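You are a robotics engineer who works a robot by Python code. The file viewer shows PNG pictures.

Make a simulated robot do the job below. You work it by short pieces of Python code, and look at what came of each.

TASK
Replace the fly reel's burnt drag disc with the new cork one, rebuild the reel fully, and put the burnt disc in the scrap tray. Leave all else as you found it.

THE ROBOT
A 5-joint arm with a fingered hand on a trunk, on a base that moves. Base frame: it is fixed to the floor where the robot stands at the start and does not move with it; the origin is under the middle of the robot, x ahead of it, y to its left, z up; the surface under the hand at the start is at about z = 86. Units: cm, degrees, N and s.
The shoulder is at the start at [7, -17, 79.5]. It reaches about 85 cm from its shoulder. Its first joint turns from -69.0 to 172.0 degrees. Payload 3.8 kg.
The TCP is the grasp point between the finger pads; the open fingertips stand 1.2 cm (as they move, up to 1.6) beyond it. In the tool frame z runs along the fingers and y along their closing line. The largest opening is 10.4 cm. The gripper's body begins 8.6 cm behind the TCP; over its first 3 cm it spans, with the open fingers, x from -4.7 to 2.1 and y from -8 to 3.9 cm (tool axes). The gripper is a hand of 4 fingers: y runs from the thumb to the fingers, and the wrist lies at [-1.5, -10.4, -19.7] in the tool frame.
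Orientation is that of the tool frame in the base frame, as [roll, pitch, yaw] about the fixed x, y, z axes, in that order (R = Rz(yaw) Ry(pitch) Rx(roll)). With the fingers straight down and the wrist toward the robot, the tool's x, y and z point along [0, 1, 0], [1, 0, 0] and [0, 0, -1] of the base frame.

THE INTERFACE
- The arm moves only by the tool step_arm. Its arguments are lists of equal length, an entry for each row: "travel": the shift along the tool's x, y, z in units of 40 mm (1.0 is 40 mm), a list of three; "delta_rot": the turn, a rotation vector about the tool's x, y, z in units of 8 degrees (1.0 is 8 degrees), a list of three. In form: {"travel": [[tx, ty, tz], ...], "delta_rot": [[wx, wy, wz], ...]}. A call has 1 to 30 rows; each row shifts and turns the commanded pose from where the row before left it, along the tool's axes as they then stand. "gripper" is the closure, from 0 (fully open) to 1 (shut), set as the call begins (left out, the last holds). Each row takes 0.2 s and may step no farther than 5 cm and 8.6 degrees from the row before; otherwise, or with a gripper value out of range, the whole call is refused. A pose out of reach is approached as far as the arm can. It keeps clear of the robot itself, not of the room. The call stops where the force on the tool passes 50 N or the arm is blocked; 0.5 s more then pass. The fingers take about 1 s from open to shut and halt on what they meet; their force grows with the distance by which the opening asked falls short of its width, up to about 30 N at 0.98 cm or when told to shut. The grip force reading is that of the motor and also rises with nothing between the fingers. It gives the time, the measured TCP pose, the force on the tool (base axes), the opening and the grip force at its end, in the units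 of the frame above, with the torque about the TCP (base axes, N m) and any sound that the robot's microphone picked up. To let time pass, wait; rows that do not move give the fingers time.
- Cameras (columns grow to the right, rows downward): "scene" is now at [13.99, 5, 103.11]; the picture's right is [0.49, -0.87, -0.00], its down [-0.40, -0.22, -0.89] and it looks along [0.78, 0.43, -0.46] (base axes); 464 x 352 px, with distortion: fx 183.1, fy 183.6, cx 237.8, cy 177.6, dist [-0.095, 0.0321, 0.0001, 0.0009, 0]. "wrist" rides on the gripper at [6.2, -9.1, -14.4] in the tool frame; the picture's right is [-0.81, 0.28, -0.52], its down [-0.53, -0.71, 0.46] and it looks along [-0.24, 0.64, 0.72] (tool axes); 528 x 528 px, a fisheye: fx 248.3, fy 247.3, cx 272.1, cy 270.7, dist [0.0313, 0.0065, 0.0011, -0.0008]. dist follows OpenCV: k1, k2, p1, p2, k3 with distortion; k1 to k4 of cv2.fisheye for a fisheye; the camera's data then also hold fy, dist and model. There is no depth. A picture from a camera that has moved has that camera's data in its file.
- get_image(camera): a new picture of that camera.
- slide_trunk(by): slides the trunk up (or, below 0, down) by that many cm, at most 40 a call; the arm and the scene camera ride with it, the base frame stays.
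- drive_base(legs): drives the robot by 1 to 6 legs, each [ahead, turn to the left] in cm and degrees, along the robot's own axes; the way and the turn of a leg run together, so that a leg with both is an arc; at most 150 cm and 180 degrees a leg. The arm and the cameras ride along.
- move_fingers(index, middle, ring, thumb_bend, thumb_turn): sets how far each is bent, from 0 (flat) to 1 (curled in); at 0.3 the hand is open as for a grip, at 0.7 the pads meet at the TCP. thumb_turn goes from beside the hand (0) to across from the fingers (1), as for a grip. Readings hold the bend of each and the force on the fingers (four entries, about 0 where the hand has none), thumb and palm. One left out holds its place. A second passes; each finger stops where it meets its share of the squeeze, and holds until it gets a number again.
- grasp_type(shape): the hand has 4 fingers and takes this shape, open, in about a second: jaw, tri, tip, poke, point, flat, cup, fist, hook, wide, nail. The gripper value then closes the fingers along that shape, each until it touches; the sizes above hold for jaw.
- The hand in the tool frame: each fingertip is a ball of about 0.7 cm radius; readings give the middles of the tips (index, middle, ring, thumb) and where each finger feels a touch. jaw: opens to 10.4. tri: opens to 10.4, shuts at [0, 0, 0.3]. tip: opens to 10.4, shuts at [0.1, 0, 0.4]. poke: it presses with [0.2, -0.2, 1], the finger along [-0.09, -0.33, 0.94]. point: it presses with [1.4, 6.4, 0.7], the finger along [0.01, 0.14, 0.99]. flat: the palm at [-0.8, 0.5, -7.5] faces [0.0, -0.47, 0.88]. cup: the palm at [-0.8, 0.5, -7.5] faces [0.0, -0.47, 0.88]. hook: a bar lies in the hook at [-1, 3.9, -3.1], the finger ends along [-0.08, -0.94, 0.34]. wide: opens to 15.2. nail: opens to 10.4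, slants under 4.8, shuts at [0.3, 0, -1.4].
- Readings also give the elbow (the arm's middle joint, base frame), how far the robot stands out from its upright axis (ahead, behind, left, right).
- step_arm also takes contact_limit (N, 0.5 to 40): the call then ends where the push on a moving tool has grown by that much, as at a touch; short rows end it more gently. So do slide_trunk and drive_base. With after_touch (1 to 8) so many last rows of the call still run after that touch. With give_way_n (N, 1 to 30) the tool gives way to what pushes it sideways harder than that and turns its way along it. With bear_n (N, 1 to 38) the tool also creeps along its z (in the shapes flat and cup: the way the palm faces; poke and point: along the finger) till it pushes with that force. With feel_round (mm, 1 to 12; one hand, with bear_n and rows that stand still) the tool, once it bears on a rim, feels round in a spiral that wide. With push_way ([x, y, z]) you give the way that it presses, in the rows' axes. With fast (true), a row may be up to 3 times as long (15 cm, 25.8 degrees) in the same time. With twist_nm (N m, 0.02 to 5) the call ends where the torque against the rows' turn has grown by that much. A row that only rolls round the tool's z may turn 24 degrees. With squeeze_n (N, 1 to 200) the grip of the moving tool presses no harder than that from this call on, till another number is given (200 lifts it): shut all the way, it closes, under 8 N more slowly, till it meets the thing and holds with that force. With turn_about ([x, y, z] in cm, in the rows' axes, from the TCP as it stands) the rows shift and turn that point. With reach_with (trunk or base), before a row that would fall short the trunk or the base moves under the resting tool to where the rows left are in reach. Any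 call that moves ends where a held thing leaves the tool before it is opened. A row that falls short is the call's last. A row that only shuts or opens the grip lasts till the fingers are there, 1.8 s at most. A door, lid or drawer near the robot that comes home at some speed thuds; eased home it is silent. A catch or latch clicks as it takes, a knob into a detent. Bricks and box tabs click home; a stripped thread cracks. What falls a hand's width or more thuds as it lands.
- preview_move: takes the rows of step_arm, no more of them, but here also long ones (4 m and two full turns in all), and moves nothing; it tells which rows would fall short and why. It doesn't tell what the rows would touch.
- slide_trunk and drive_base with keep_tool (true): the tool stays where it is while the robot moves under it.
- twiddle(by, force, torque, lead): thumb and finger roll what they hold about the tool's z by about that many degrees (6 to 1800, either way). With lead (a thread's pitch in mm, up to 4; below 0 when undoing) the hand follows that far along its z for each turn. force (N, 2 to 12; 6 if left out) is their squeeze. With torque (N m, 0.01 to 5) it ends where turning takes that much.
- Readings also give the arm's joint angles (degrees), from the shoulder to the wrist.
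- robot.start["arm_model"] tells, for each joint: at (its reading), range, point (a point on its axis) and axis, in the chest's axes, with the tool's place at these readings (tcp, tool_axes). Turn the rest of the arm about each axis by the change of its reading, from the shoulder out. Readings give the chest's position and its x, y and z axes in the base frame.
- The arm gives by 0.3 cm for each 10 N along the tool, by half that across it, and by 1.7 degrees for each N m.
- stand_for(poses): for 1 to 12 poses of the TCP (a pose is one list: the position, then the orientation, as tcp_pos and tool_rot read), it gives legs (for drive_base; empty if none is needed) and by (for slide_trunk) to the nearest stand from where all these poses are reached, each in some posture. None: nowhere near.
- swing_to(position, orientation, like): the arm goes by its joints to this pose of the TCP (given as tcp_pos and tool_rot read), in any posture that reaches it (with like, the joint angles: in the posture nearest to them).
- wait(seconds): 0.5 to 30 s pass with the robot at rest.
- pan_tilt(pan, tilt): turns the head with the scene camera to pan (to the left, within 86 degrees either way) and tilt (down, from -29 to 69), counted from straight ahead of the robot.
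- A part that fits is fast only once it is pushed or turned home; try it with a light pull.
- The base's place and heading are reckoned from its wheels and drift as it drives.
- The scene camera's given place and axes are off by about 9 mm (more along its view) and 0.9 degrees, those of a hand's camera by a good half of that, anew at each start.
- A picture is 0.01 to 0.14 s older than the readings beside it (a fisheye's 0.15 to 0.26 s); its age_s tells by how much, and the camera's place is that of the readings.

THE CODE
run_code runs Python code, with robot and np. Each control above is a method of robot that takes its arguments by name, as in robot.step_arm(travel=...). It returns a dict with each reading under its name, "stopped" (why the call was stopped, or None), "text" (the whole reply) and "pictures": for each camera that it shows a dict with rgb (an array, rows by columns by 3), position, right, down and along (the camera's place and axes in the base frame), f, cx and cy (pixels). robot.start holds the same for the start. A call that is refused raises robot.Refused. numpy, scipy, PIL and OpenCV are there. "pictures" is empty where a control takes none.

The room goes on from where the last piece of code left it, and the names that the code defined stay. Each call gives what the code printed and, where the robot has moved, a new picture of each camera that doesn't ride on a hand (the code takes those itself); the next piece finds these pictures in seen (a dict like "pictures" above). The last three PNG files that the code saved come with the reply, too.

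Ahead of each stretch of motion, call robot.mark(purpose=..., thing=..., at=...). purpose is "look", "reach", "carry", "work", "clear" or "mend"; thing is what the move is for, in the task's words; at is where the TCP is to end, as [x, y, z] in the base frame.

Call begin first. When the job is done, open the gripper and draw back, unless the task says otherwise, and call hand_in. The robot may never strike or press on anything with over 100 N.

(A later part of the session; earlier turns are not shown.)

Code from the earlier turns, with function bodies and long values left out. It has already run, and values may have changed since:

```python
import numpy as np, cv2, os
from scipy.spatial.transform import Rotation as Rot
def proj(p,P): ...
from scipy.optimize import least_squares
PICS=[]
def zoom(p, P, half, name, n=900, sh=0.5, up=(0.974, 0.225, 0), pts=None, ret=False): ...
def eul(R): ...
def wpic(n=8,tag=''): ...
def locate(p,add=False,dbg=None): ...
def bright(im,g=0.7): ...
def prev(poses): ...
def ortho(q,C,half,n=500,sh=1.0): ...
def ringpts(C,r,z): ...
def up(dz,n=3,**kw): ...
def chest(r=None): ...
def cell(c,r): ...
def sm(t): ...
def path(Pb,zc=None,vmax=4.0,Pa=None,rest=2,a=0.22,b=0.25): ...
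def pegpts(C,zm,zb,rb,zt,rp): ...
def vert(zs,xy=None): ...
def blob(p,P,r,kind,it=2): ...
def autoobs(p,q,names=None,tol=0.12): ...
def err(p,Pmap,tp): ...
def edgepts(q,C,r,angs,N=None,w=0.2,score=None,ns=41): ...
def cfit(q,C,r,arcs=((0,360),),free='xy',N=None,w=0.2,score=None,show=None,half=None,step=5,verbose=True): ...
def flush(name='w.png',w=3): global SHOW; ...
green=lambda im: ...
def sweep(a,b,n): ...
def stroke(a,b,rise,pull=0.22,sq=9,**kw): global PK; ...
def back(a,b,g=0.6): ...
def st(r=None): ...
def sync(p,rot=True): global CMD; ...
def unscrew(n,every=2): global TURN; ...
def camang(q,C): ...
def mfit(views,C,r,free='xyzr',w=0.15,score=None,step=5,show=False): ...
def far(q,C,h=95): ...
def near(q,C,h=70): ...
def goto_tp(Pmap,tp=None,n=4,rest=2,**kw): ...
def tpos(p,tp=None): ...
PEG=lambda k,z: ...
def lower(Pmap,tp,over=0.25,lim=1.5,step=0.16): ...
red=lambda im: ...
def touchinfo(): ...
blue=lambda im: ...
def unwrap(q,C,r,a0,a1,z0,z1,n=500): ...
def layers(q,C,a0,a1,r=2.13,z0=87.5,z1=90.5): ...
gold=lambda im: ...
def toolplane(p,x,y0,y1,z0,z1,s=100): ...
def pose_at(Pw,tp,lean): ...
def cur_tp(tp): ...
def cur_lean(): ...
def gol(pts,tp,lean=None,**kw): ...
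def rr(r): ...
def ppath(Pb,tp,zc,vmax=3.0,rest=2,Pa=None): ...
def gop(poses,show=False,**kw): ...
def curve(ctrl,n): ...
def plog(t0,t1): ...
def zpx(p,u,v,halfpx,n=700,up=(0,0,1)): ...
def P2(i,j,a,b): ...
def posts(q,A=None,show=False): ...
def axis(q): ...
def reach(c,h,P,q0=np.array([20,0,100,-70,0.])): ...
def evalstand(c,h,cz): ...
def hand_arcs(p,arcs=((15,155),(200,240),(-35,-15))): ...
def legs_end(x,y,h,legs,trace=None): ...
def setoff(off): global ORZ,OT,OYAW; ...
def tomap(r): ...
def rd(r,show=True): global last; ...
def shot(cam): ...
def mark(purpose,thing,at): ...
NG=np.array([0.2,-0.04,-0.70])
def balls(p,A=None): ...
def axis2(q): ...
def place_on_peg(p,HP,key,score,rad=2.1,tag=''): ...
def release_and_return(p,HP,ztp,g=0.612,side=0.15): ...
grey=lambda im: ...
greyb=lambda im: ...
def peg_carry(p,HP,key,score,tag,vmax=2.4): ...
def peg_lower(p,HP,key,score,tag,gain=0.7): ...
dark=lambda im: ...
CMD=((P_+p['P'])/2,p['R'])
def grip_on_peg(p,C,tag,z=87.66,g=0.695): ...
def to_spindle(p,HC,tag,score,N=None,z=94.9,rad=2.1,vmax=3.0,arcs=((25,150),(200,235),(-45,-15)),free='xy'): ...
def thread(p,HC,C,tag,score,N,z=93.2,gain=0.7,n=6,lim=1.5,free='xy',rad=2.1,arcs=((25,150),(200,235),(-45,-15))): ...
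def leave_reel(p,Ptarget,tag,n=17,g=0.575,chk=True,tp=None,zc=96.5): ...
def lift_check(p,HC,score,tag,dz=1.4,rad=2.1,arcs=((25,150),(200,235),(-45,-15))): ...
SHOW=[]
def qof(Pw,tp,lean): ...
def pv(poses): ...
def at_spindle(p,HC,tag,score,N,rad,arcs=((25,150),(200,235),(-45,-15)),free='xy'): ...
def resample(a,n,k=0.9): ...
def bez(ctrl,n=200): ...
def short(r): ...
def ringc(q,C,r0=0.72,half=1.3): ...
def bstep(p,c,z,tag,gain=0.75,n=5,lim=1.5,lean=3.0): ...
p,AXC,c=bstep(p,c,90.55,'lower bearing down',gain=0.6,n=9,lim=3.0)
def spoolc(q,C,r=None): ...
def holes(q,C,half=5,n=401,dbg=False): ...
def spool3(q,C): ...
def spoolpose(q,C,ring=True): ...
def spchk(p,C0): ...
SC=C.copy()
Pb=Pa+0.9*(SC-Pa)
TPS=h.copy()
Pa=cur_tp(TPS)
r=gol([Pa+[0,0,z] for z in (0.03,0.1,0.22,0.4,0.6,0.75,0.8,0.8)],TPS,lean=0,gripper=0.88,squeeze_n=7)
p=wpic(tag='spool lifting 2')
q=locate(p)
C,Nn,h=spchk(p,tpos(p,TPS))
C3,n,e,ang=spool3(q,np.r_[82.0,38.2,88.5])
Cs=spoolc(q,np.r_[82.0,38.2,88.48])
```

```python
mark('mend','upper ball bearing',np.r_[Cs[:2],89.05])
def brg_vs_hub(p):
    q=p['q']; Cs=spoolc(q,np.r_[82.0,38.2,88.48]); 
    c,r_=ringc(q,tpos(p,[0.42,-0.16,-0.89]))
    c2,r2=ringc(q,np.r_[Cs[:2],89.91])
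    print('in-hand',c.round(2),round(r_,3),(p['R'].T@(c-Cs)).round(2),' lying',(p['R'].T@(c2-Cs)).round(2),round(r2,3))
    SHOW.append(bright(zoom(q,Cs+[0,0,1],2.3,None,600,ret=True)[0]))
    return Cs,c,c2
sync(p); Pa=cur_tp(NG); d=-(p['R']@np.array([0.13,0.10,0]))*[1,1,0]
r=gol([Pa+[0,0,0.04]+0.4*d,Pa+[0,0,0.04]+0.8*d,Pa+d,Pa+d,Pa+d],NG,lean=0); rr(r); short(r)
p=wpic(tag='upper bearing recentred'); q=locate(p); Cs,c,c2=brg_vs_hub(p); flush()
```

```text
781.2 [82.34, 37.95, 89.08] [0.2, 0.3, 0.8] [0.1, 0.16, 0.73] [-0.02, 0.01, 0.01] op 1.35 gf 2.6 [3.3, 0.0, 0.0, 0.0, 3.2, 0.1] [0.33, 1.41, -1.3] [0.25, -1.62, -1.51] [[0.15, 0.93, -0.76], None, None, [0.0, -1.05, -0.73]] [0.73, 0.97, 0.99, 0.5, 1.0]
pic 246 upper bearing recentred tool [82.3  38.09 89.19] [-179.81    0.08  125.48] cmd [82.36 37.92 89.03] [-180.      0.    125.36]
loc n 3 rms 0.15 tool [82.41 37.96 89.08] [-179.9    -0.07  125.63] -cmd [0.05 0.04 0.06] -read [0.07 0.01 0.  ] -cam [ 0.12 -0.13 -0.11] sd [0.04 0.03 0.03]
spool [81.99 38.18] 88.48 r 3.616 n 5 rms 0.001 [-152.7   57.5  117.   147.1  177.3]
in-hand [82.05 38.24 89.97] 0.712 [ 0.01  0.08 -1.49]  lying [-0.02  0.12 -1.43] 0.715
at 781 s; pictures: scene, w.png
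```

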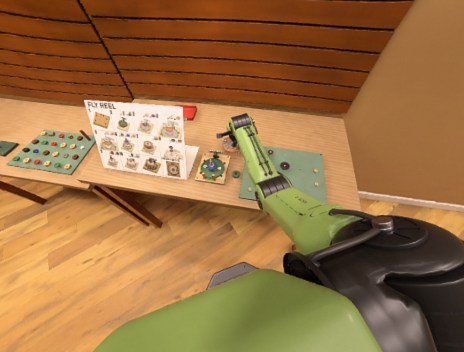

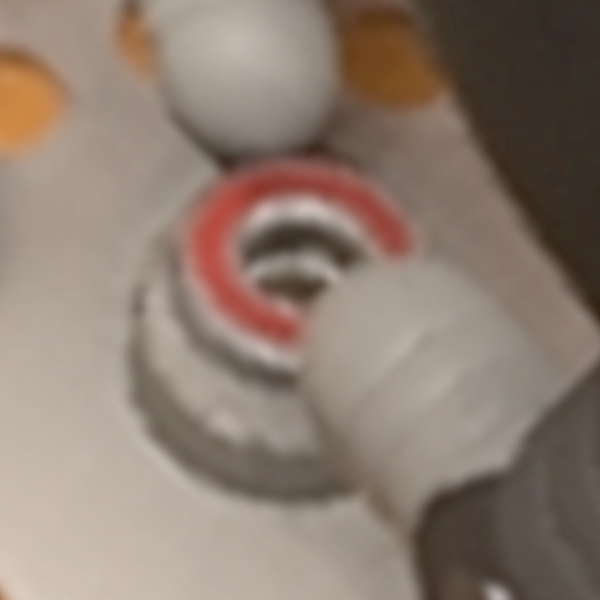

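```python
sync(p); Pa=cur_tp(NG); d=-(p['R']@np.array([-0.02,0.10,0]))*[1,1,0]
r=gol([Pa+0.4*d,Pa+0.8*d,Pa+d,Pa+d],NG,lean=0); rr(r); short(r)
p=wpic(tag='upper bearing recentred 2'); q=locate(p); Cs,c,c2=brg_vs_hub(p); flush()
```

```text
782.5 [82.31, 37.92, 89.08] [0.1, -0.2, 0.6] None [0.03, 0.03, -0.02] op 1.35 gf 2.9 [3.5, 0.1, 0.0, 0.0, 3.1, 0.0] [0.33, 1.41, -1.3] [0.25, -1.62, -1.51] [[0.21, 0.9, -0.74], None, None, [0.13, -1.18, -0.72]] [0.73, 0.97, 0.98, 0.5, 1.0]
pic 247 upper bearing recentred 2 tool [82.35 38.04 89.04] [-179.9    -0.03  125.47] cmd [82.32 37.92 89.08] [180.    -0.   125.39]
loc n 3 rms 0.14 tool [82.34 37.91 89.09] [-179.94   -0.11  125.63] -cmd [ 0.01 -0.01  0.  ] -read [ 0.03 -0.01  0.01] -cam [-0.01 -0.13  0.05] sd [0.04 0.03 0.03]
spool [81.98 38.18] 88.48 r 3.611 n 5 rms 0.000 [-152.6   57.4  116.9  147.1  177.3]
in-hand [81.97 38.19 89.98] 0.712 [ 0.02 -0.01 -1.5 ]  lying [-0.01  0.03 -1.43] 0.714
at 783 s; pictures: scene, w.png
```

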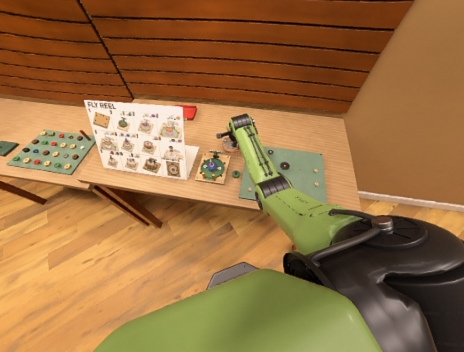

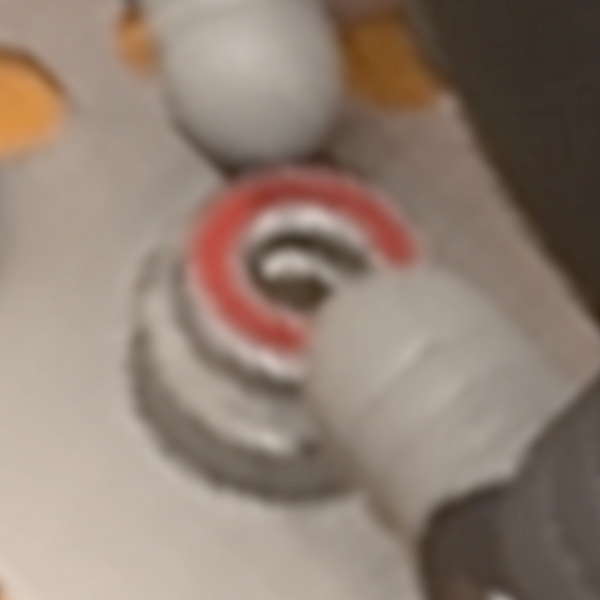

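```python
mark('reach','spool',np.r_[Cs[:2],88.0])
SC=np.r_[Cs[:2],88.49]; TPS=np.array([0.17,-0.05,-0.5])
sync(p); Pa=cur_tp(TPS); Pb=Pa+0.95*(SC-Pa)
pts=[Pa]*2+curve([Pa,np.r_[Pb[:2],Pa[2]-0.3],Pb],5)+[Pb]*2
r=gol(pts,TPS,lean=0,gripper=0.70,squeeze_n=4); rr(r); short(r)
p=wpic(tag='at spool hub 3'); q=locate(p)
C,Nn,h=spchk(p,SC); C3=spool3(q,SC)[0]; print((p['R'].T@(C3-p['P'])).round(2)); brg_vs_hub(p); flush()
```

```text
784.4 [82.06, 38.03, 88.05] [0.5, -1.6, -0.3] [-0.02, -0.09, -0.28] [0.03, 0.05, -0.01] op 3.16 gf 0.1 [0.0, 0.1, 0.1, 0.2, 0.0, 0.1] [0.2, 2.32, -1.29] [0.19, -2.38, -1.53] None [0.7, 0.93, 0.95, 0.5, 1.0]
pic 248 at spool hub 3 tool [81.88 38.23 88.01] [179.85  -0.28 125.54] cmd [82.13 38.07 88.04] [-180.      0.    125.81]
loc n 3 rms 0.16 tool [82.05 38.09 87.99] [179.78  -0.37 125.73] -cmd [-0.08  0.03 -0.05] -read [-0.01  0.06 -0.06] -cam [ 0.18 -0.14 -0.02] sd [0.03 0.03 0.03]
spool [82.1  38.24 88.24] tool [ 0.09  0.12 -0.25] tilt [-0.2 -2.4] in tool [-1.5 -1.4] ang -2.4 rms 0.18 4
[ 0.14 -0.   -0.52]
spool [82.  38.2] 88.48 r 3.613 n 4 rms 0.001 [ 57.4 117.3 147.3 177.5]
in-hand [-44027.99   8121.82     88.88] 0.72 [ 32319.04 -31088.71     87.76]  lying [ 0.06 -0.11 -1.43] 0.719
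at 784 s; pictures: scene, w.png
```

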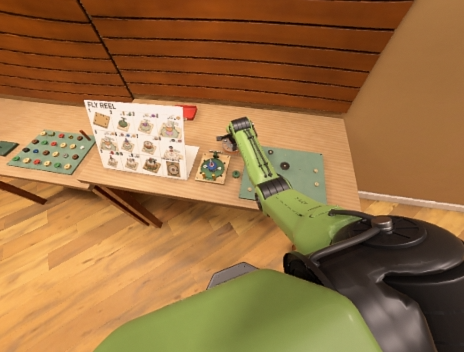

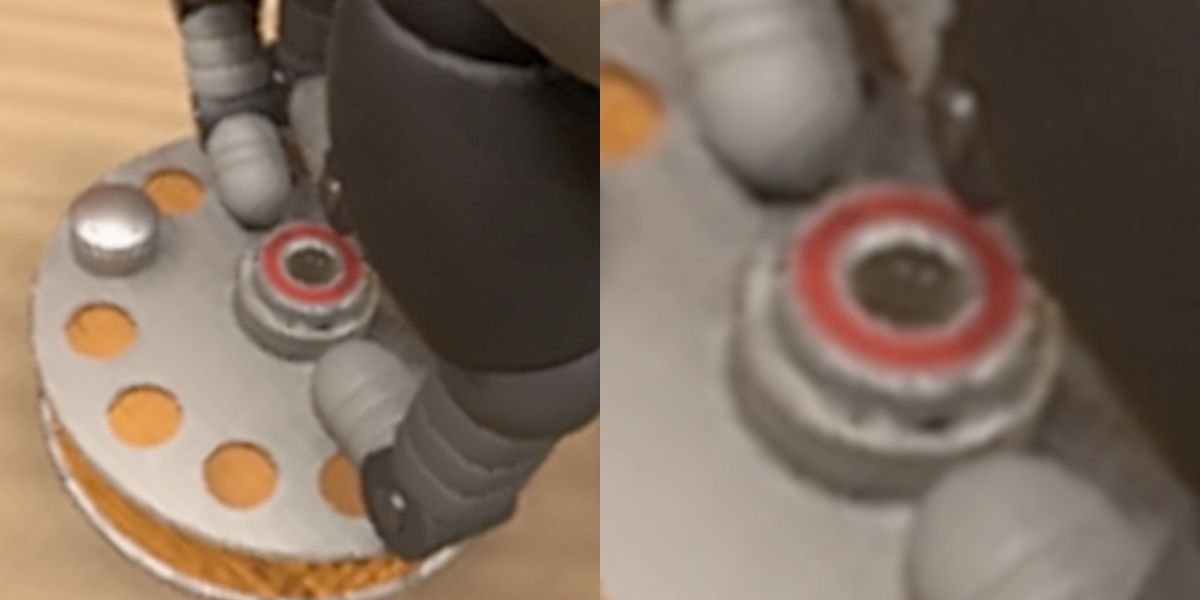

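```python
sync(p); Pa=cur_tp(TPS); Pb=Pa-0.03*CMD[1][:,0]+0.04*CMD[1][:,1]-[0,0,0.02]
r=gol([Pb]*5,TPS,lean=0,gripper=0.87,squeeze_n=5); rr(r); short(r)
p=wpic(tag='spool hub pinched 3'); q=locate(p)
def sp2(p,C0,z=None):
    q=p['q']; C3,n,e,ang=spool3(q,C0); c,r_=ringc(q,C3+[0,0,1.43])
    print('spool',C3.round(2),'tool',(p['R'].T@(C3-p['P'])).round(2),n,round(e,3),ang,'ring off',(p['R'].T@(c-C3))[:2].round(2),round(r_,3))
    SHOW.append(bright(zoom(q,C3+[0,0,.3],5.5,None,600,ret=True)[0])); SHOW.append(bright(zoom(q,C3+[0,0,1],2.3,None,600,ret=True)[0])); return C3
C=sp2(p,SC); flush()
```

```text
785.9 [82.06, 38.0, 88.07] [-0.8, -0.9, 0.0] [0.16, 0.01, 0.38] [-0.04, -0.01, -0.05] op 2.16 gf 2.5 [4.5, 0.0, 0.1, 0.0, 5.1, 0.0] [0.28, 1.64, -1.39] [0.23, -1.9, -1.43] [[0.26, 1.28, -1.39], None, None, [0.01, -1.33, -0.91]] [0.72, 0.98, 0.99, 0.5, 1.0]
pic 249 spool hub pinched 3 tool [81.89 38.2  88.03] [180.     0.14 126.09] cmd [82.11 38.09 87.97] [-180.      0.    125.87]
loc n 3 rms 0.18 tool [82.05 38.06 88.01] [179.9   -0.01 126.25] -cmd [-0.06 -0.03  0.04] -read [-0.01  0.06 -0.06] -cam [ 0.16 -0.14 -0.02] sd [0.03 0.03 0.03]
spool [81.85 38.12 88.51] tool [ 0.16 -0.12 -0.5 ] 4 0.0 [ 58.3 118.2 148.3 178.5] ring off [ 0.05 -0.1 ] 0.718
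at 786 s; pictures: scene, w.png
```

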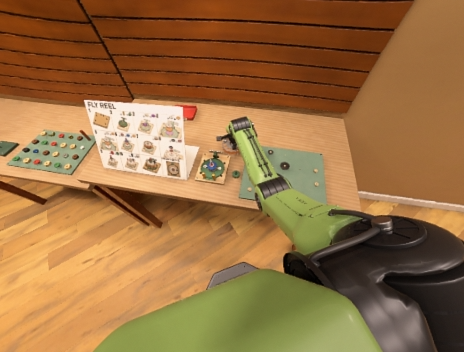

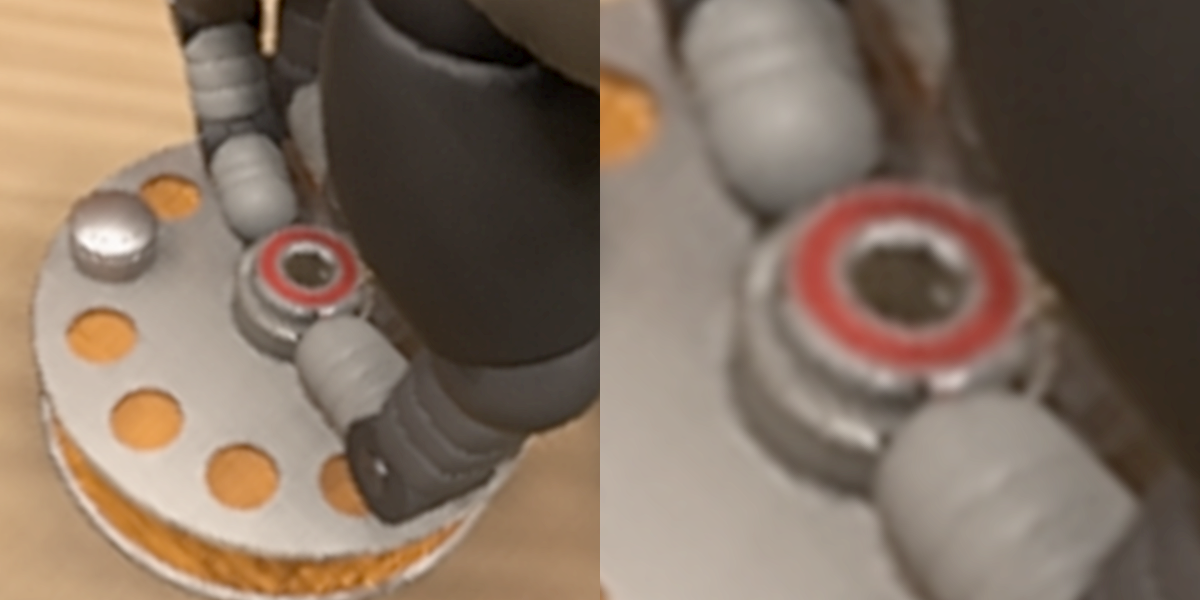

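```python
mark('carry','spool',np.r_[AXC[:2],91.0])
sync(p); TPS=np.array([0.1,-0.07,-0.2]); Pa=cur_tp(TPS)
r=gol([Pa+[0,0,z] for z in (0.05,0.15,0.3,0.45,0.6,0.75,0.9,1.0,1.0,1.0)],TPS,lean=0,squeeze_n=6); rr(r); short(r)
p=wpic(tag='spool lifting 3'); q=locate(p)
C=sp2(p,tpos(p,TPS)); flush()
```

```text
788.0 [82.11, 38.0, 88.91] [-0.9, -0.1, 2.3] None [-0.04, 0.01, 0.0] op 1.47 gf 4.8 [3.7, 0.1, 0.0, 0.0, 4.1, 0.0] [0.26, 1.41, -1.39] [0.14, -1.55, -1.53] [[-0.11, 0.84, -0.78], None, None, [-0.1, -1.08, -0.8]] [0.73, 0.98, 1.0, 0.5, 1.0]
!! stopped in row 9: the held thing left the tool; the commanded pose is now the measured one []
pic 250 spool lifting 3 tool [82.2  38.11 88.97] [-179.99    0.06  125.71] cmd [82.04 38.06 89.01] [-180.      0.    125.78]
loc n 3 rms 0.11 tool [82.23 38.01 88.9 ] [179.92  -0.1  125.87] -cmd [ 0.18 -0.05 -0.11] -read [ 0.12  0.01 -0.01] -cam [ 0.02 -0.1  -0.07] sd [0.04 0.03 0.03]
spool [82.02 38.   88.55] tool [ 0.11 -0.17  0.35] 4 0.002 [-173.5   66.3  126.4  156.5] ring off [ 0.04 -0.06] 0.717
at 788 s; pictures: scene, w.png
```

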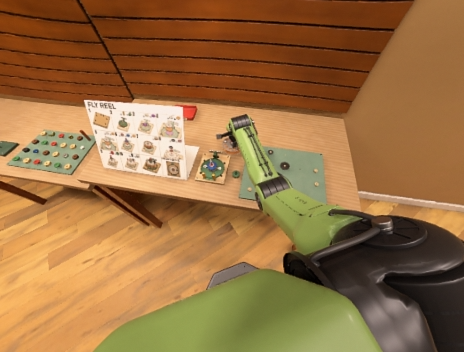

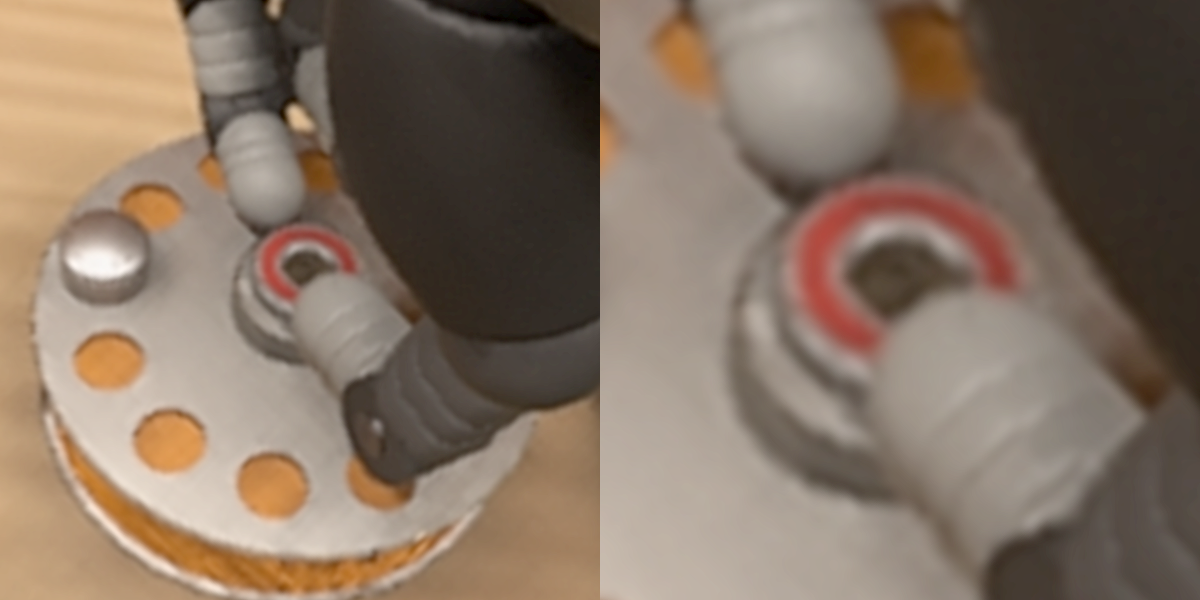

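```python
mark('mend','spool',np.r_[C[:2],88.15])
SC=np.r_[spoolc(q,np.r_[C[:2],88.49])[:2],88.49]; TPS=np.array([0.12,-0.06,-0.36])
for l in (0,3,4): print(l,eul(pose_at(SC,TPS,l)[1]))
sync(p); Pa=cur_tp(TPS); Pb=Pa+0.95*(SC-Pa)
pts=[Pa]*2+curve([Pa,np.r_[Pb[:2],Pa[2]-0.3],Pb],5)+[Pb]*2
r=gol(pts,TPS,lean=[0,0,0.7,1.6,2.5,3,3,3,3],gripper=0.70,squeeze_n=4); rr(r); short(r)
p=wpic(tag='at spool hub 4'); q=locate(p)
C=sp2(p,SC); flush()
```

```text
spool [82.06 38.  ] 88.49 r 3.615 n 4 rms 0.002 [-173.5   66.2  126.4  156.5]
0 [-180.      0.    125.63]
3 [180.    -3.   121.28]
4 [-180.     -4.    119.86]
790.1 [82.21, 38.02, 88.14] [-0.1, 0.5, 0.0] [0.07, 0.67, 0.36] [-0.05, 0.0, 0.04] op 2.97 gf 0.0 [0.0, 0.0, 0.5, 0.0, 0.0, 0.0] [0.19, 2.31, -1.35] [0.21, -2.27, -1.48] [None, None, [-2.83, -0.85, -3.59], None] [0.7, 0.93, 0.95, 0.5, 1.0]
pic 251 at spool hub 4 tool [82.33 38.11 88.22] [-179.93   -2.97  121.28] cmd [82.17 37.95 88.16] [-180.     -3.    121.28]
loc n 3 rms 0.12 tool [82.24 37.96 88.14] [-179.99   -3.13  121.48] -cmd [ 0.08  0.   -0.02] -read [ 0.03 -0.06  0.  ] -cam [-0.09 -0.15 -0.08] sd [0.03 0.03 0.03]
spool [82.02 37.97 88.54] tool [ 0.15 -0.19 -0.39] 4 0.001 [-173.8   66.2  126.1  156.1] ring off [ 0.12 -0.07] 0.717
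at 790 s; pictures: scene, w.png
```

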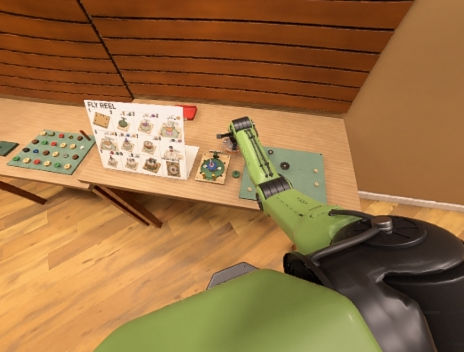

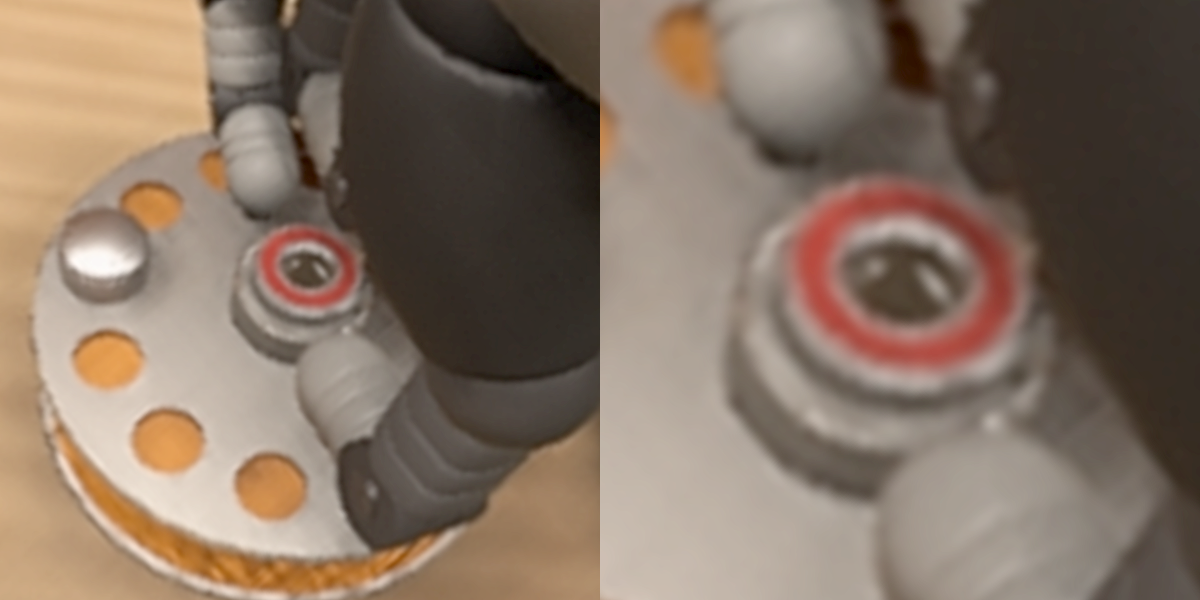

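```python
sync(p); Pa=cur_tp(TPS); Pb=Pa+0.02*CMD[1][:,0]-0.10*CMD[1][:,1]+[0,0,0.03]
r=gol([Pb]*4,TPS,lean=3,gripper=0.87,squeeze_n=6); rr(r); short(r)
p=wpic(tag='spool hub pinched 4'); q=locate(p)
C=sp2(p,SC); flush()
```

```text
791.4 [82.01, 37.98, 88.12] [0.1, 0.1, 0.5] [0.37, 0.13, 0.27] [0.01, 0.02, 0.0] op 1.95 gf 5.6 [6.0, 0.0, 0.0, 0.1, 6.6, 0.0] [0.35, 1.61, -1.41] [0.15, -1.87, -1.47] [[0.08, 1.22, -1.09], None, None, [0.07, -1.31, -0.85]] [0.72, 0.97, 0.98, 0.5, 1.0]
pic 252 spool hub pinched 4 tool [82.03 38.   88.05] [179.91  -2.99 121.38] cmd [82.15 37.92 88.18] [180.    -3.   121.26]
loc n 3 rms 0.11 tool [82.12 37.86 88.12] [179.85  -3.1  121.47] -cmd [-0.03 -0.06 -0.06] -read [ 0.11 -0.12 -0.  ] -cam [ 0.09 -0.14  0.07] sd [0.03 0.03 0.03]
spool [81.9  37.87 88.59] tool [ 0.16 -0.17 -0.46] 4 0.001 [-174.8   65.3  125.1  155.1] ring off [ 0.14 -0.05] 0.712
at 791 s; pictures: scene, w.png
```

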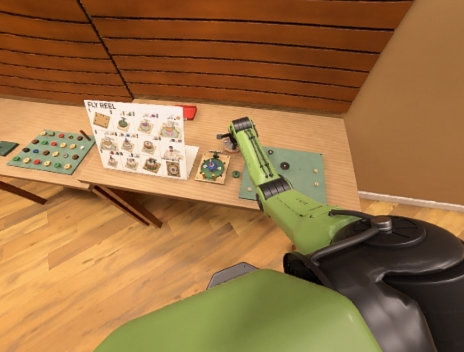

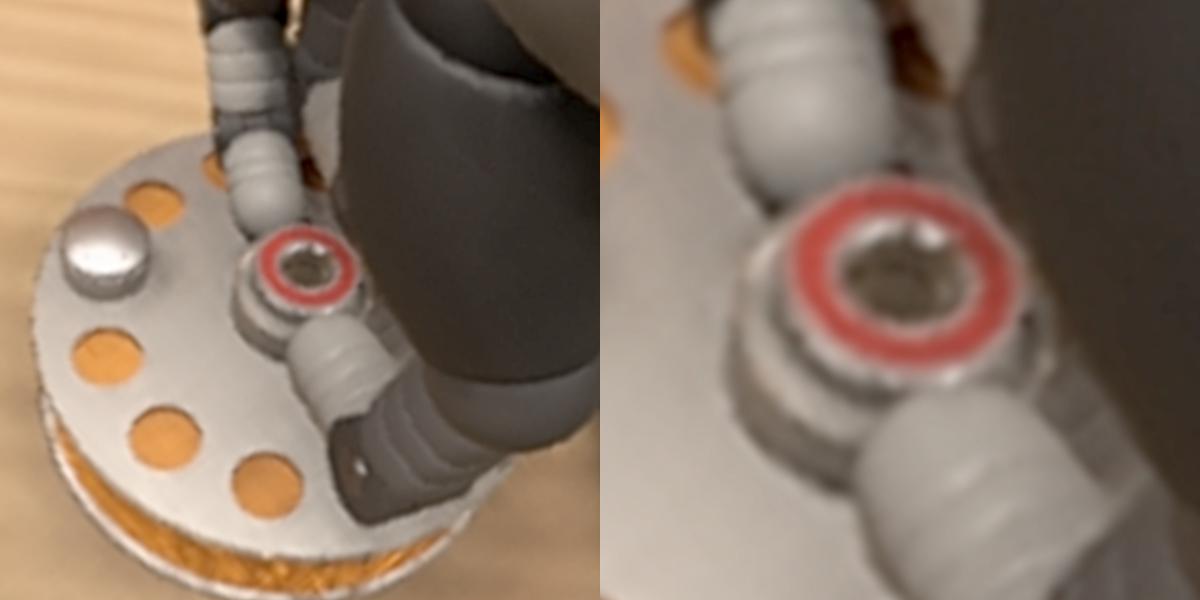

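```python
mark('carry','spool',np.r_[AXC[:2],91.0])
sync(p); Pa=cur_tp(TPS)
r=gol([Pa+[0,0,z] for z in (0.0,0.05,0.15,0.3,0.45,0.6,0.8,1.0,1.1,1.1,1.1)],TPS,lean=3,squeeze_n=11); rr(r); short(r)
p=wpic(tag='spool lifting 4'); q=locate(p)
C=sp2(p,tpos(p,[0.1,-0.07,-0.2])); flush()
```

```text
793.7 [82.09, 37.93, 89.29] [0.6, -0.5, -0.4] [-0.08, -0.12, -0.84] [-0.02, -0.01, -0.01] op 1.74 gf 11.3 [10.0, 0.0, 0.1, 0.0, 10.1, 0.1] [0.31, 1.62, -1.32] [0.27, -1.79, -1.4] [[0.12, 1.11, -0.86], None, None, [-0.03, -1.36, -0.83]] [0.72, 1.0, 1.0, 0.5, 1.0]
pic 253 spool lifting 4 tool [82.06 37.97 89.11] [179.92  -2.96 121.28] cmd [82.12 37.85 89.22] [180.   -3.  121.1]
loc n 3 rms 0.18 tool [82.13 37.87 89.17] [179.85  -3.1  121.43] -cmd [ 0.01  0.01 -0.05] -read [ 0.04 -0.06 -0.12] -cam [ 0.06 -0.11  0.06] sd [0.04 0.03 0.03]
spool [81.92 37.94 89.44] tool [ 0.19 -0.14 -0.26] 4 0.0 [-174.6   65.   125.4  155.4] ring off [ 0.12 -0.02] 0.723
at 794 s; pictures: scene, w.png
```

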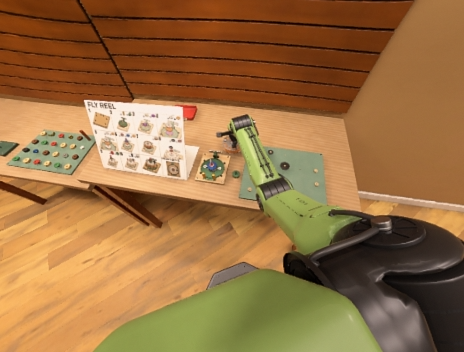

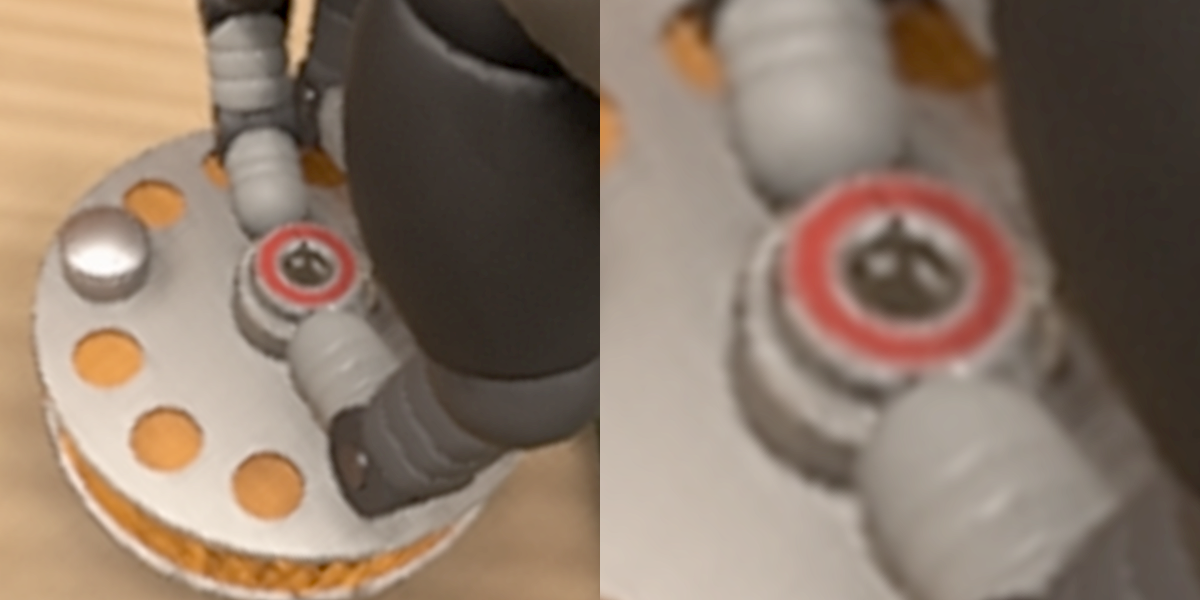

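```python
AXC=np.array([66.34,40.78,0]); HS=np.array([0.15,-0.1,-0.2])
sync(p); Pa=cur_tp(HS); Pb=np.r_[AXC[:2],97.2]; d=(Pb-Pa)*[1,1,0]
a=bez([Pa,Pa+[0,0,5],Pa+[0,0,9.2],Pa+0.4*d+[0,0,8.8],Pb-0.15*d+[0,0,0.6],Pb])
pts=resample(a,18)+[Pb]*2
print([(round(float(np.linalg.norm((P-AXC)[:2])),1),round(float(P[2]),1)) for P in pts])
r=gol(pts,HS,lean=3,gripper=0.9,squeeze_n=14); rr(r); short(r)
p=wpic(tag='spool over spindle'); q=locate(p)
try: print(axis2(q))
except Exception as e: print('no posts')
C=sp2(p,tpos(p,HS)); flush()
```

```text
[(15.9, 89.7), (15.9, 90.3), (15.9, 91.2), (15.8, 92.3), (15.5, 93.6), (14.9, 95.0), (13.9, 96.2), (12.4, 97.0), (10.7, 97.5), (9.0, 97.7), (7.3, 97.8), (5.7, 97.8), (4.2, 97.7), (2.9, 97.6), (1.8, 97.5), (0.9, 97.4), (0.3, 97.3), (0.0, 97.2), (0.0, 97.2), (0.0, 97.2)]
797.8 [66.47, 40.84, 97.06] [0.8, -0.7, -1.0] [-0.02, 0.08, -0.81] [0.01, -0.02, 0.01] op 1.68 gf 14.2 [12.8, 0.1, 0.0, 0.0, 12.9, 0.0] [0.31, 1.62, -1.32] [0.27, -1.79, -1.4] [[-0.03, 1.15, -0.75], None, None, [-0.01, -1.32, -0.82]] [0.72, 1.0, 1.0, 0.5, 1.0]
pic 254 spool over spindle tool [66.46 40.99 97.04] [-179.99   -3.16  142.29] cmd [66.51 40.77 96.99] [-180.     -3.    142.51]
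loc n 7 rms 0.08 tool [66.52 40.85 97.  ] [179.93  -3.17 142.27] -cmd [0.01 0.08 0.01] -read [ 0.05  0.01 -0.06] -cam [ 0.07 -0.14 -0.04] sd [0.03 0.03 0.01]
axis [66.37 40.8   0.  ] L 4.18
[66.37 40.8   0.  ]
spool [66.23 40.77 97.39] tool [ 0.2  -0.25 -0.38] 4 0.006 [-152.6   87.6  148.1  177.8] ring off [ 0.18 -0.04] 0.717
at 798 s; pictures: scene, w.png
```

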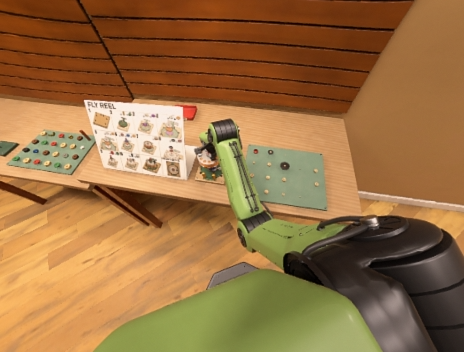

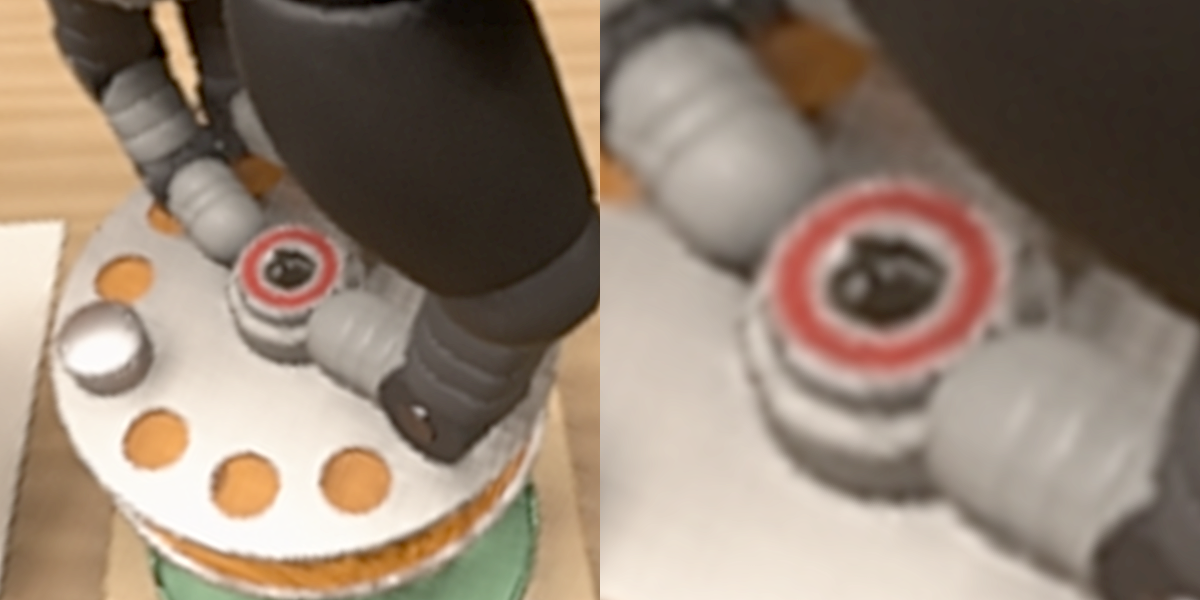

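```python
def spoolfit(p,C0,prior=True,show=True):
    q=p['q']; C,n,e,ang=spool3(q,C0); h=holes(q,C)
    a=np.degrees(np.arctan2(h[:,1]-C[1],h[:,0]-C[0])); a0=np.degrees(np.angle(np.exp(1j*np.radians(a*12)).mean()))/12; k=np.round((a-a0)/30)*30
    M=np.array([np.r_[3.603*np.cos(np.radians(x)),3.603*np.sin(np.radians(x)),0] for x in k]); uv=proj(q,np.c_[h[:,:2],np.full(len(h),C[2])])
    def un(x): return x[:3],Rot.from_rotvec([x[3],x[4],0],degrees=True).as_matrix()@Rot.from_euler('z',x[5],degrees=True).as_matrix()
    def f(x):
        c_,R_=un(x); res=list((proj(q,c_+M@R_.T)-uv).ravel()/0.08)
        if prior:
            t=p['R'].T@(c_+0.62*R_[:,2]-p['P']); res+=[(t[1]+0.09)/0.05,(t[2]+0.80)/0.06]
        return res
    s=least_squares(f,np.r_[C,0,0,a0]); c_,R_=un(s.x); sd=np.sqrt(np.diag(np.linalg.inv(s.jac.T@s.jac)))
    Nn=R_[:,2]; c,r_=ringc(q,c_+1.43*Nn)
    print('spool',c_.round(2),'tool',(p['R'].T@(c_-p['P'])).round(2),'tilt',np.degrees(Nn[:2]).round(1),'in tool',np.degrees(p['R'].T@Nn)[:2].round(1),'a0 %.1f chi %.1f'%(s.x[5],np.sqrt((s.fun**2).mean())),len(h),'sd',sd.round(2),'ring off',(p['R'].T@(c-c_-1.43*Nn))[:2].round(2))
    return c_,Nn,c
for k in (78,79,253,254):
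    for pr in (False,True): spoolfit(PICS[k],tpos(PICS[k],HS),pr)
```

```text
spool [66.3  40.66 98.63] tool [ 0.06 -0.11 -0.22] tilt [-2.7  0.6] in tool [ 1.5 -2.4] a0 -3.1 chi 0.4 4 sd [0.02 0.   0.04 0.48 0.26 0.11] ring off [0.05 0.01]
spool [66.31 40.66 98.61] tool [ 0.06 -0.1  -0.2 ] tilt [-2.8  0.5] in tool [ 1.4 -2.5] a0 -3.1 chi 0.5 4 sd [0.02 0.   0.03 0.44 0.26 0.1 ] ring off [0.05 0.02]
spool [81.85 39.06 88.6 ] tool [ 0.06 -0.09 -0.22] tilt [-0.1  0.1] in tool [ 0.4 -0.3] a0 -13.1 chi 0.5 4 sd [0.02 0.01 0.04 0.44 0.23 0.1 ] ring off [ 0.05 -0.  ]
spool [81.86 39.06 88.59] tool [ 0.06 -0.08 -0.21] tilt [-0.1  0.1] in tool [ 0.3 -0.4] a0 -13.1 chi 0.5 4 sd [0.02 0.01 0.03 0.41 0.22 0.09] ring off [0.04 0.  ]
spool [81.9  37.93 89.51] tool [ 0.19 -0.16 -0.33] tilt [-0.3  0.6] in tool [3.7 0.2] a0 5.2 chi 0.3 4 sd [0.02 0.01 0.05 0.46 0.27 0.09] ring off [ 0.05 -0.04]
spool [81.93 37.94 89.45] tool [ 0.18 -0.13 -0.27] tilt [-0.4  0.1] in tool [ 3.4 -0.1] a0 5.3 chi 0.7 4 sd [0.02 0.01 0.04 0.4  0.27 0.09] ring off [ 0.05 -0.02]
spool [66.3  40.82 97.29] tool [ 0.17 -0.16 -0.28] tilt [-1.7  0.1] in tool [ 4.6 -0.9] a0 -2.3 chi 0.1 4 sd [0.02 0.01 0.05 0.42 0.37 0.1 ] ring off [ 0.06 -0.04]
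spool [66.32 40.83 97.24] tool [ 0.16 -0.14 -0.23] tilt [-1.7 -0.3] in tool [ 4.3 -1.2] a0 -2.2 chi 0.6 4 sd [0.02 0.01 0.04 0.35 0.37 0.09] ring off [ 0.05 -0.02]
at 798 s; pictures: none, as the robot has not moved
```

```python
C,Nn,c=spoolfit(p,tpos(p,HS)); AXC=np.array([66.36,40.79,0]); HS=np.array([0.16,-0.14,-0.23])
def sstep(p,C,Nn,z,tag,gain=0.7,n=6,lim=2.0,lean=3,off=(0,0)):
    sync(p); Pa=cur_tp(HS); e=(C-0.3*Nn-AXC)[:2]-np.array(off); xy=Pa[:2]-gain*e
    pts=[np.r_[xy,Pa[2]-0.08]]+curve([np.r_[xy,Pa[2]-0.08],np.r_[xy,z]],n)
    r=gol(pts+[pts[-1]]*2,HS,lean=lean,contact_limit=lim); rr(r); short(r)
    p=wpic(tag=tag); q=locate(p)
    try: A=axis2(q)
    except Exception as e: A=AXC
    C,Nn,c=spoolfit(p,tpos(p,HS)); print('err',(C-0.3*Nn-A)[:2].round(2))
    SHOW.append(bright(zoom(q,C+[0,0,0.0],6.5,None,600,ret=True)[0])); SHOW.append(bright(zoom(q,C+[0,0,1.3],2.3,None,600,ret=True)[0]))
    return p,A,C,Nn
p,A,C,Nn=sstep(p,C,Nn,95.1,'spool above tip'); flush()
```

```text
spool [66.32 40.83 97.24] tool [ 0.16 -0.14 -0.23] tilt [-1.7 -0.3] in tool [ 4.3 -1.2] a0 -2.2 chi 0.6 4 sd [0.02 0.01 0.04 0.35 0.37 0.09] ring off [ 0.05 -0.02]
799.8 [66.48, 40.91, 94.86] [0.9, -0.6, -1.4] [0.06, 0.12, -0.81] [0.02, 0.01, -0.01] op 1.65 gf 13.5 [11.8, 0.0, 0.0, 0.0, 11.9, 0.0] [0.31, 1.62, -1.32] [0.27, -1.79, -1.4] [[0.15, 1.12, -0.97], None, None, [-0.1, -1.35, -0.94]] [0.72, 1.0, 1.0, 0.5, 1.0]
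pic 255 spool above tip tool [66.49 41.04 94.85] [-179.89   -3.08  142.21] cmd [66.54 40.82 94.86] [180.    -3.   142.16]
loc n 7 rms 0.07 tool [66.52 40.91 94.81] [-179.99   -3.06  142.18] -cmd [-0.02  0.09 -0.05] -read [ 0.04 -0.   -0.05] -cam [ 0.02 -0.13 -0.04] sd [0.02 0.03 0.01]
axis [66.36 40.77  0.  ] L 4.16
spool [66.32 40.9  95.01] tool [ 0.16 -0.13 -0.19] tilt [-1.1  0.5] in tool [ 4.2 -0.3] a0 -6.2 chi 0.3 4 sd [0.02 0.01 0.04 0.36 0.34 0.08] ring off [ 0.05 -0.01]
err [-0.03  0.13]
at 800 s; pictures: scene, w.png
```

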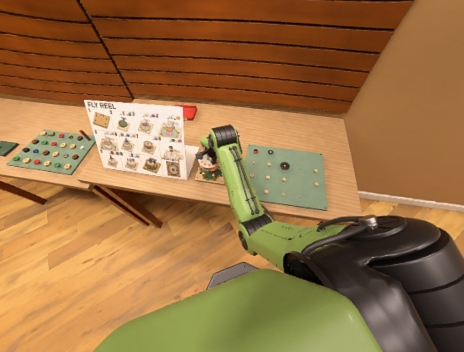

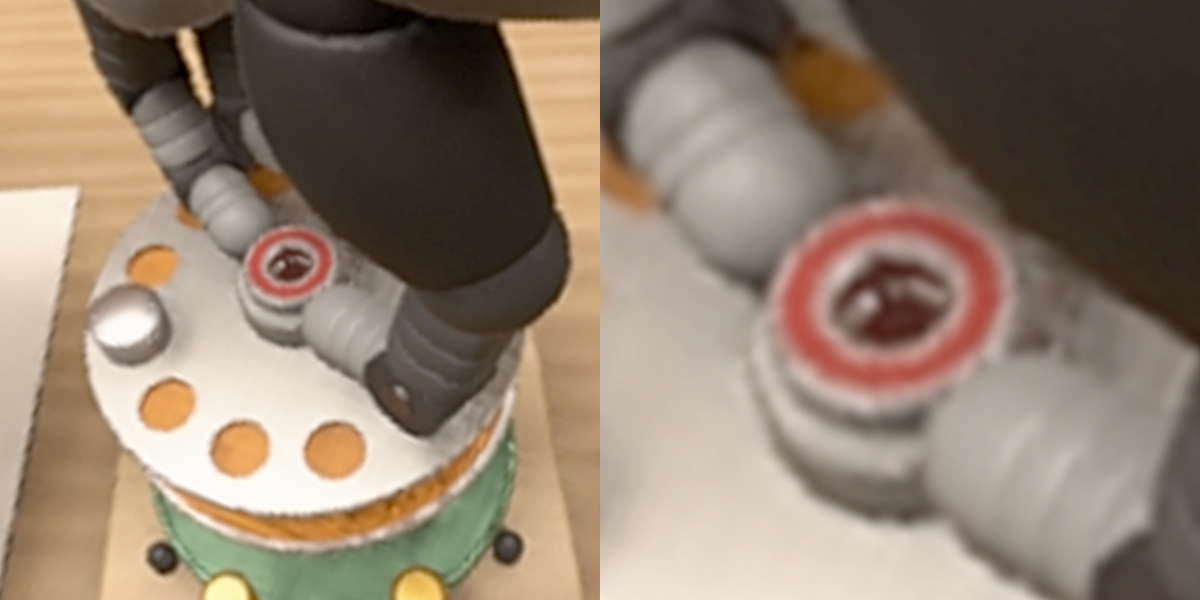

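```python
AXC=np.array([66.36,40.78,0])
p,A,C,Nn=sstep(p,C,Nn,93.75,'spool on thread',gain=0.8,n=5); flush()
```

```text
801.6 [66.58, 40.73, 93.58] [-0.6, 0.3, -0.8] [0.28, -0.31, -0.51] [0.02, 0.01, -0.01] op 1.64 gf 14.6 [13.4, 0.0, 0.0, 0.0, 13.5, 0.1] [0.2, 1.61, -1.2] [0.27, -1.79, -1.4] [[0.06, 1.18, -0.81], None, None, [0.01, -1.31, -0.79]] [0.72, 1.0, 1.0, 0.5, 1.0]
pic 256 spool on thread tool [66.56 40.91 93.53] [-179.85   -2.98  142.02] cmd [66.55 40.81 93.51] [180.    -3.   141.91]
loc n 7 rms 0.07 tool [66.57 40.79 93.54] [-179.97   -2.88  142.06] -cmd [ 0.02 -0.02  0.02] -read [-0.01  0.06 -0.04] -cam [ 0.01 -0.12  0.01] sd [0.02 0.02 0.01]
axis [66.37 40.81  0.  ] L 4.19
spool [66.4  40.79 93.76] tool [ 0.14 -0.11 -0.22] tilt [-0.5  2.3] in tool [4.7 1.5] a0 -5.4 chi 0.3 4 sd [0.02 0.01 0.04 0.34 0.32 0.08] ring off [ 0.05 -0.02]
err [ 0.04 -0.03]
at 802 s; pictures: scene, w.png
```

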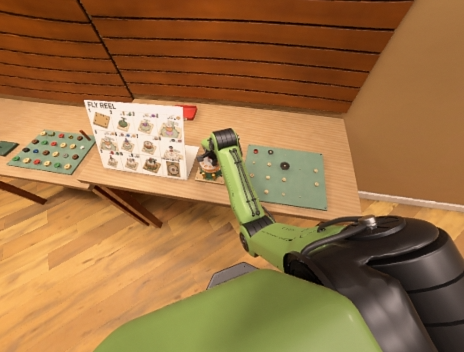

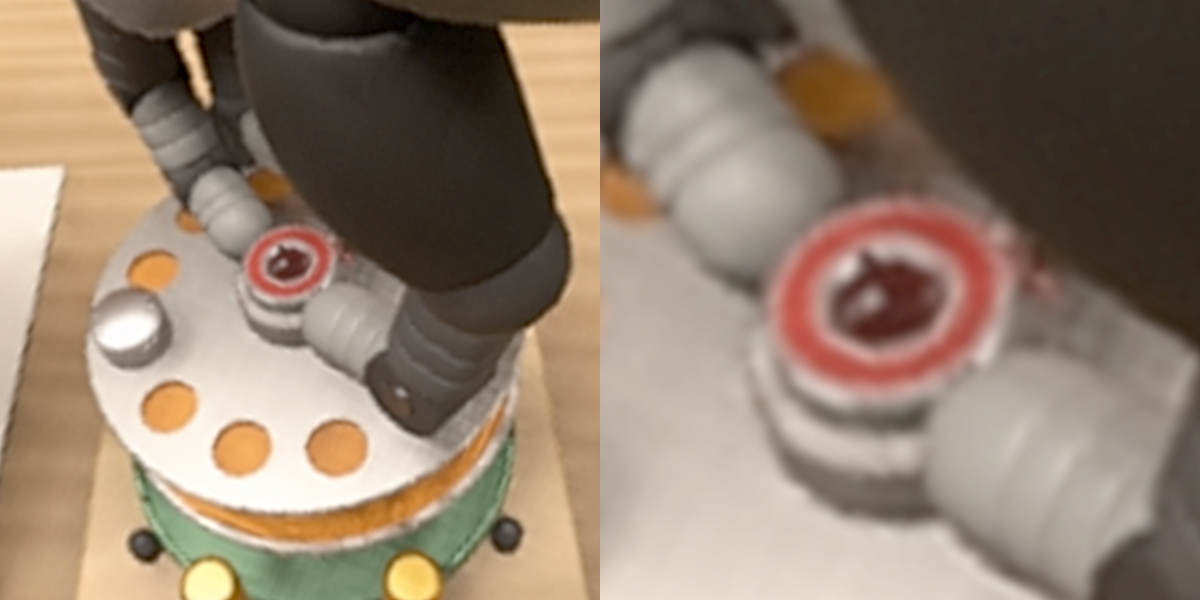

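```python
AXC=np.array([66.37,40.80,0])
p,A,C,Nn=sstep(p,C,Nn,92.2,'spool past shoulder',gain=0.6,n=6,lim=3.0,off=(0,-0.03)); flush()
```

```text
803.6 [66.56, 40.93, 92.03] [0.6, 0.0, -0.8] [-0.13, -0.13, -0.66] [0.0, 0.0, -0.02] op 1.64 gf 13.9 [13.8, 0.0, 0.1, 0.0, 13.9, 0.0] [0.35, 1.57, -1.34] [0.27, -1.79, -1.4] [[0.14, 1.28, -0.8], None, None, [0.03, -1.28, -0.82]] [0.72, 1.0, 1.0, 0.5, 1.0]
pic 257 spool past shoulder tool [66.57 40.95 91.97] [-179.86   -2.96  141.69] cmd [66.55 40.79 91.96] [180.    -3.   141.61]
loc n 7 rms 0.08 tool [66.59 40.77 91.98] [-179.99   -2.96  141.61] -cmd [ 0.04 -0.02  0.01] -read [ 0.03 -0.16 -0.05] -cam [ 0.03 -0.18  0.01] sd [0.02 0.02 0.01]
axis [66.36 40.76  0.  ] L 4.18
spool [66.38 40.8  92.2 ] tool [ 0.2  -0.11 -0.21] tilt [-0.3  1.4] in tool [4.1 0.9] a0 -0.6 chi 0.4 4 sd [0.02 0.01 0.03 0.32 0.35 0.09] ring off [ 0.05 -0.02]
err [0.02 0.04]
at 804 s; pictures: scene, w.png
```

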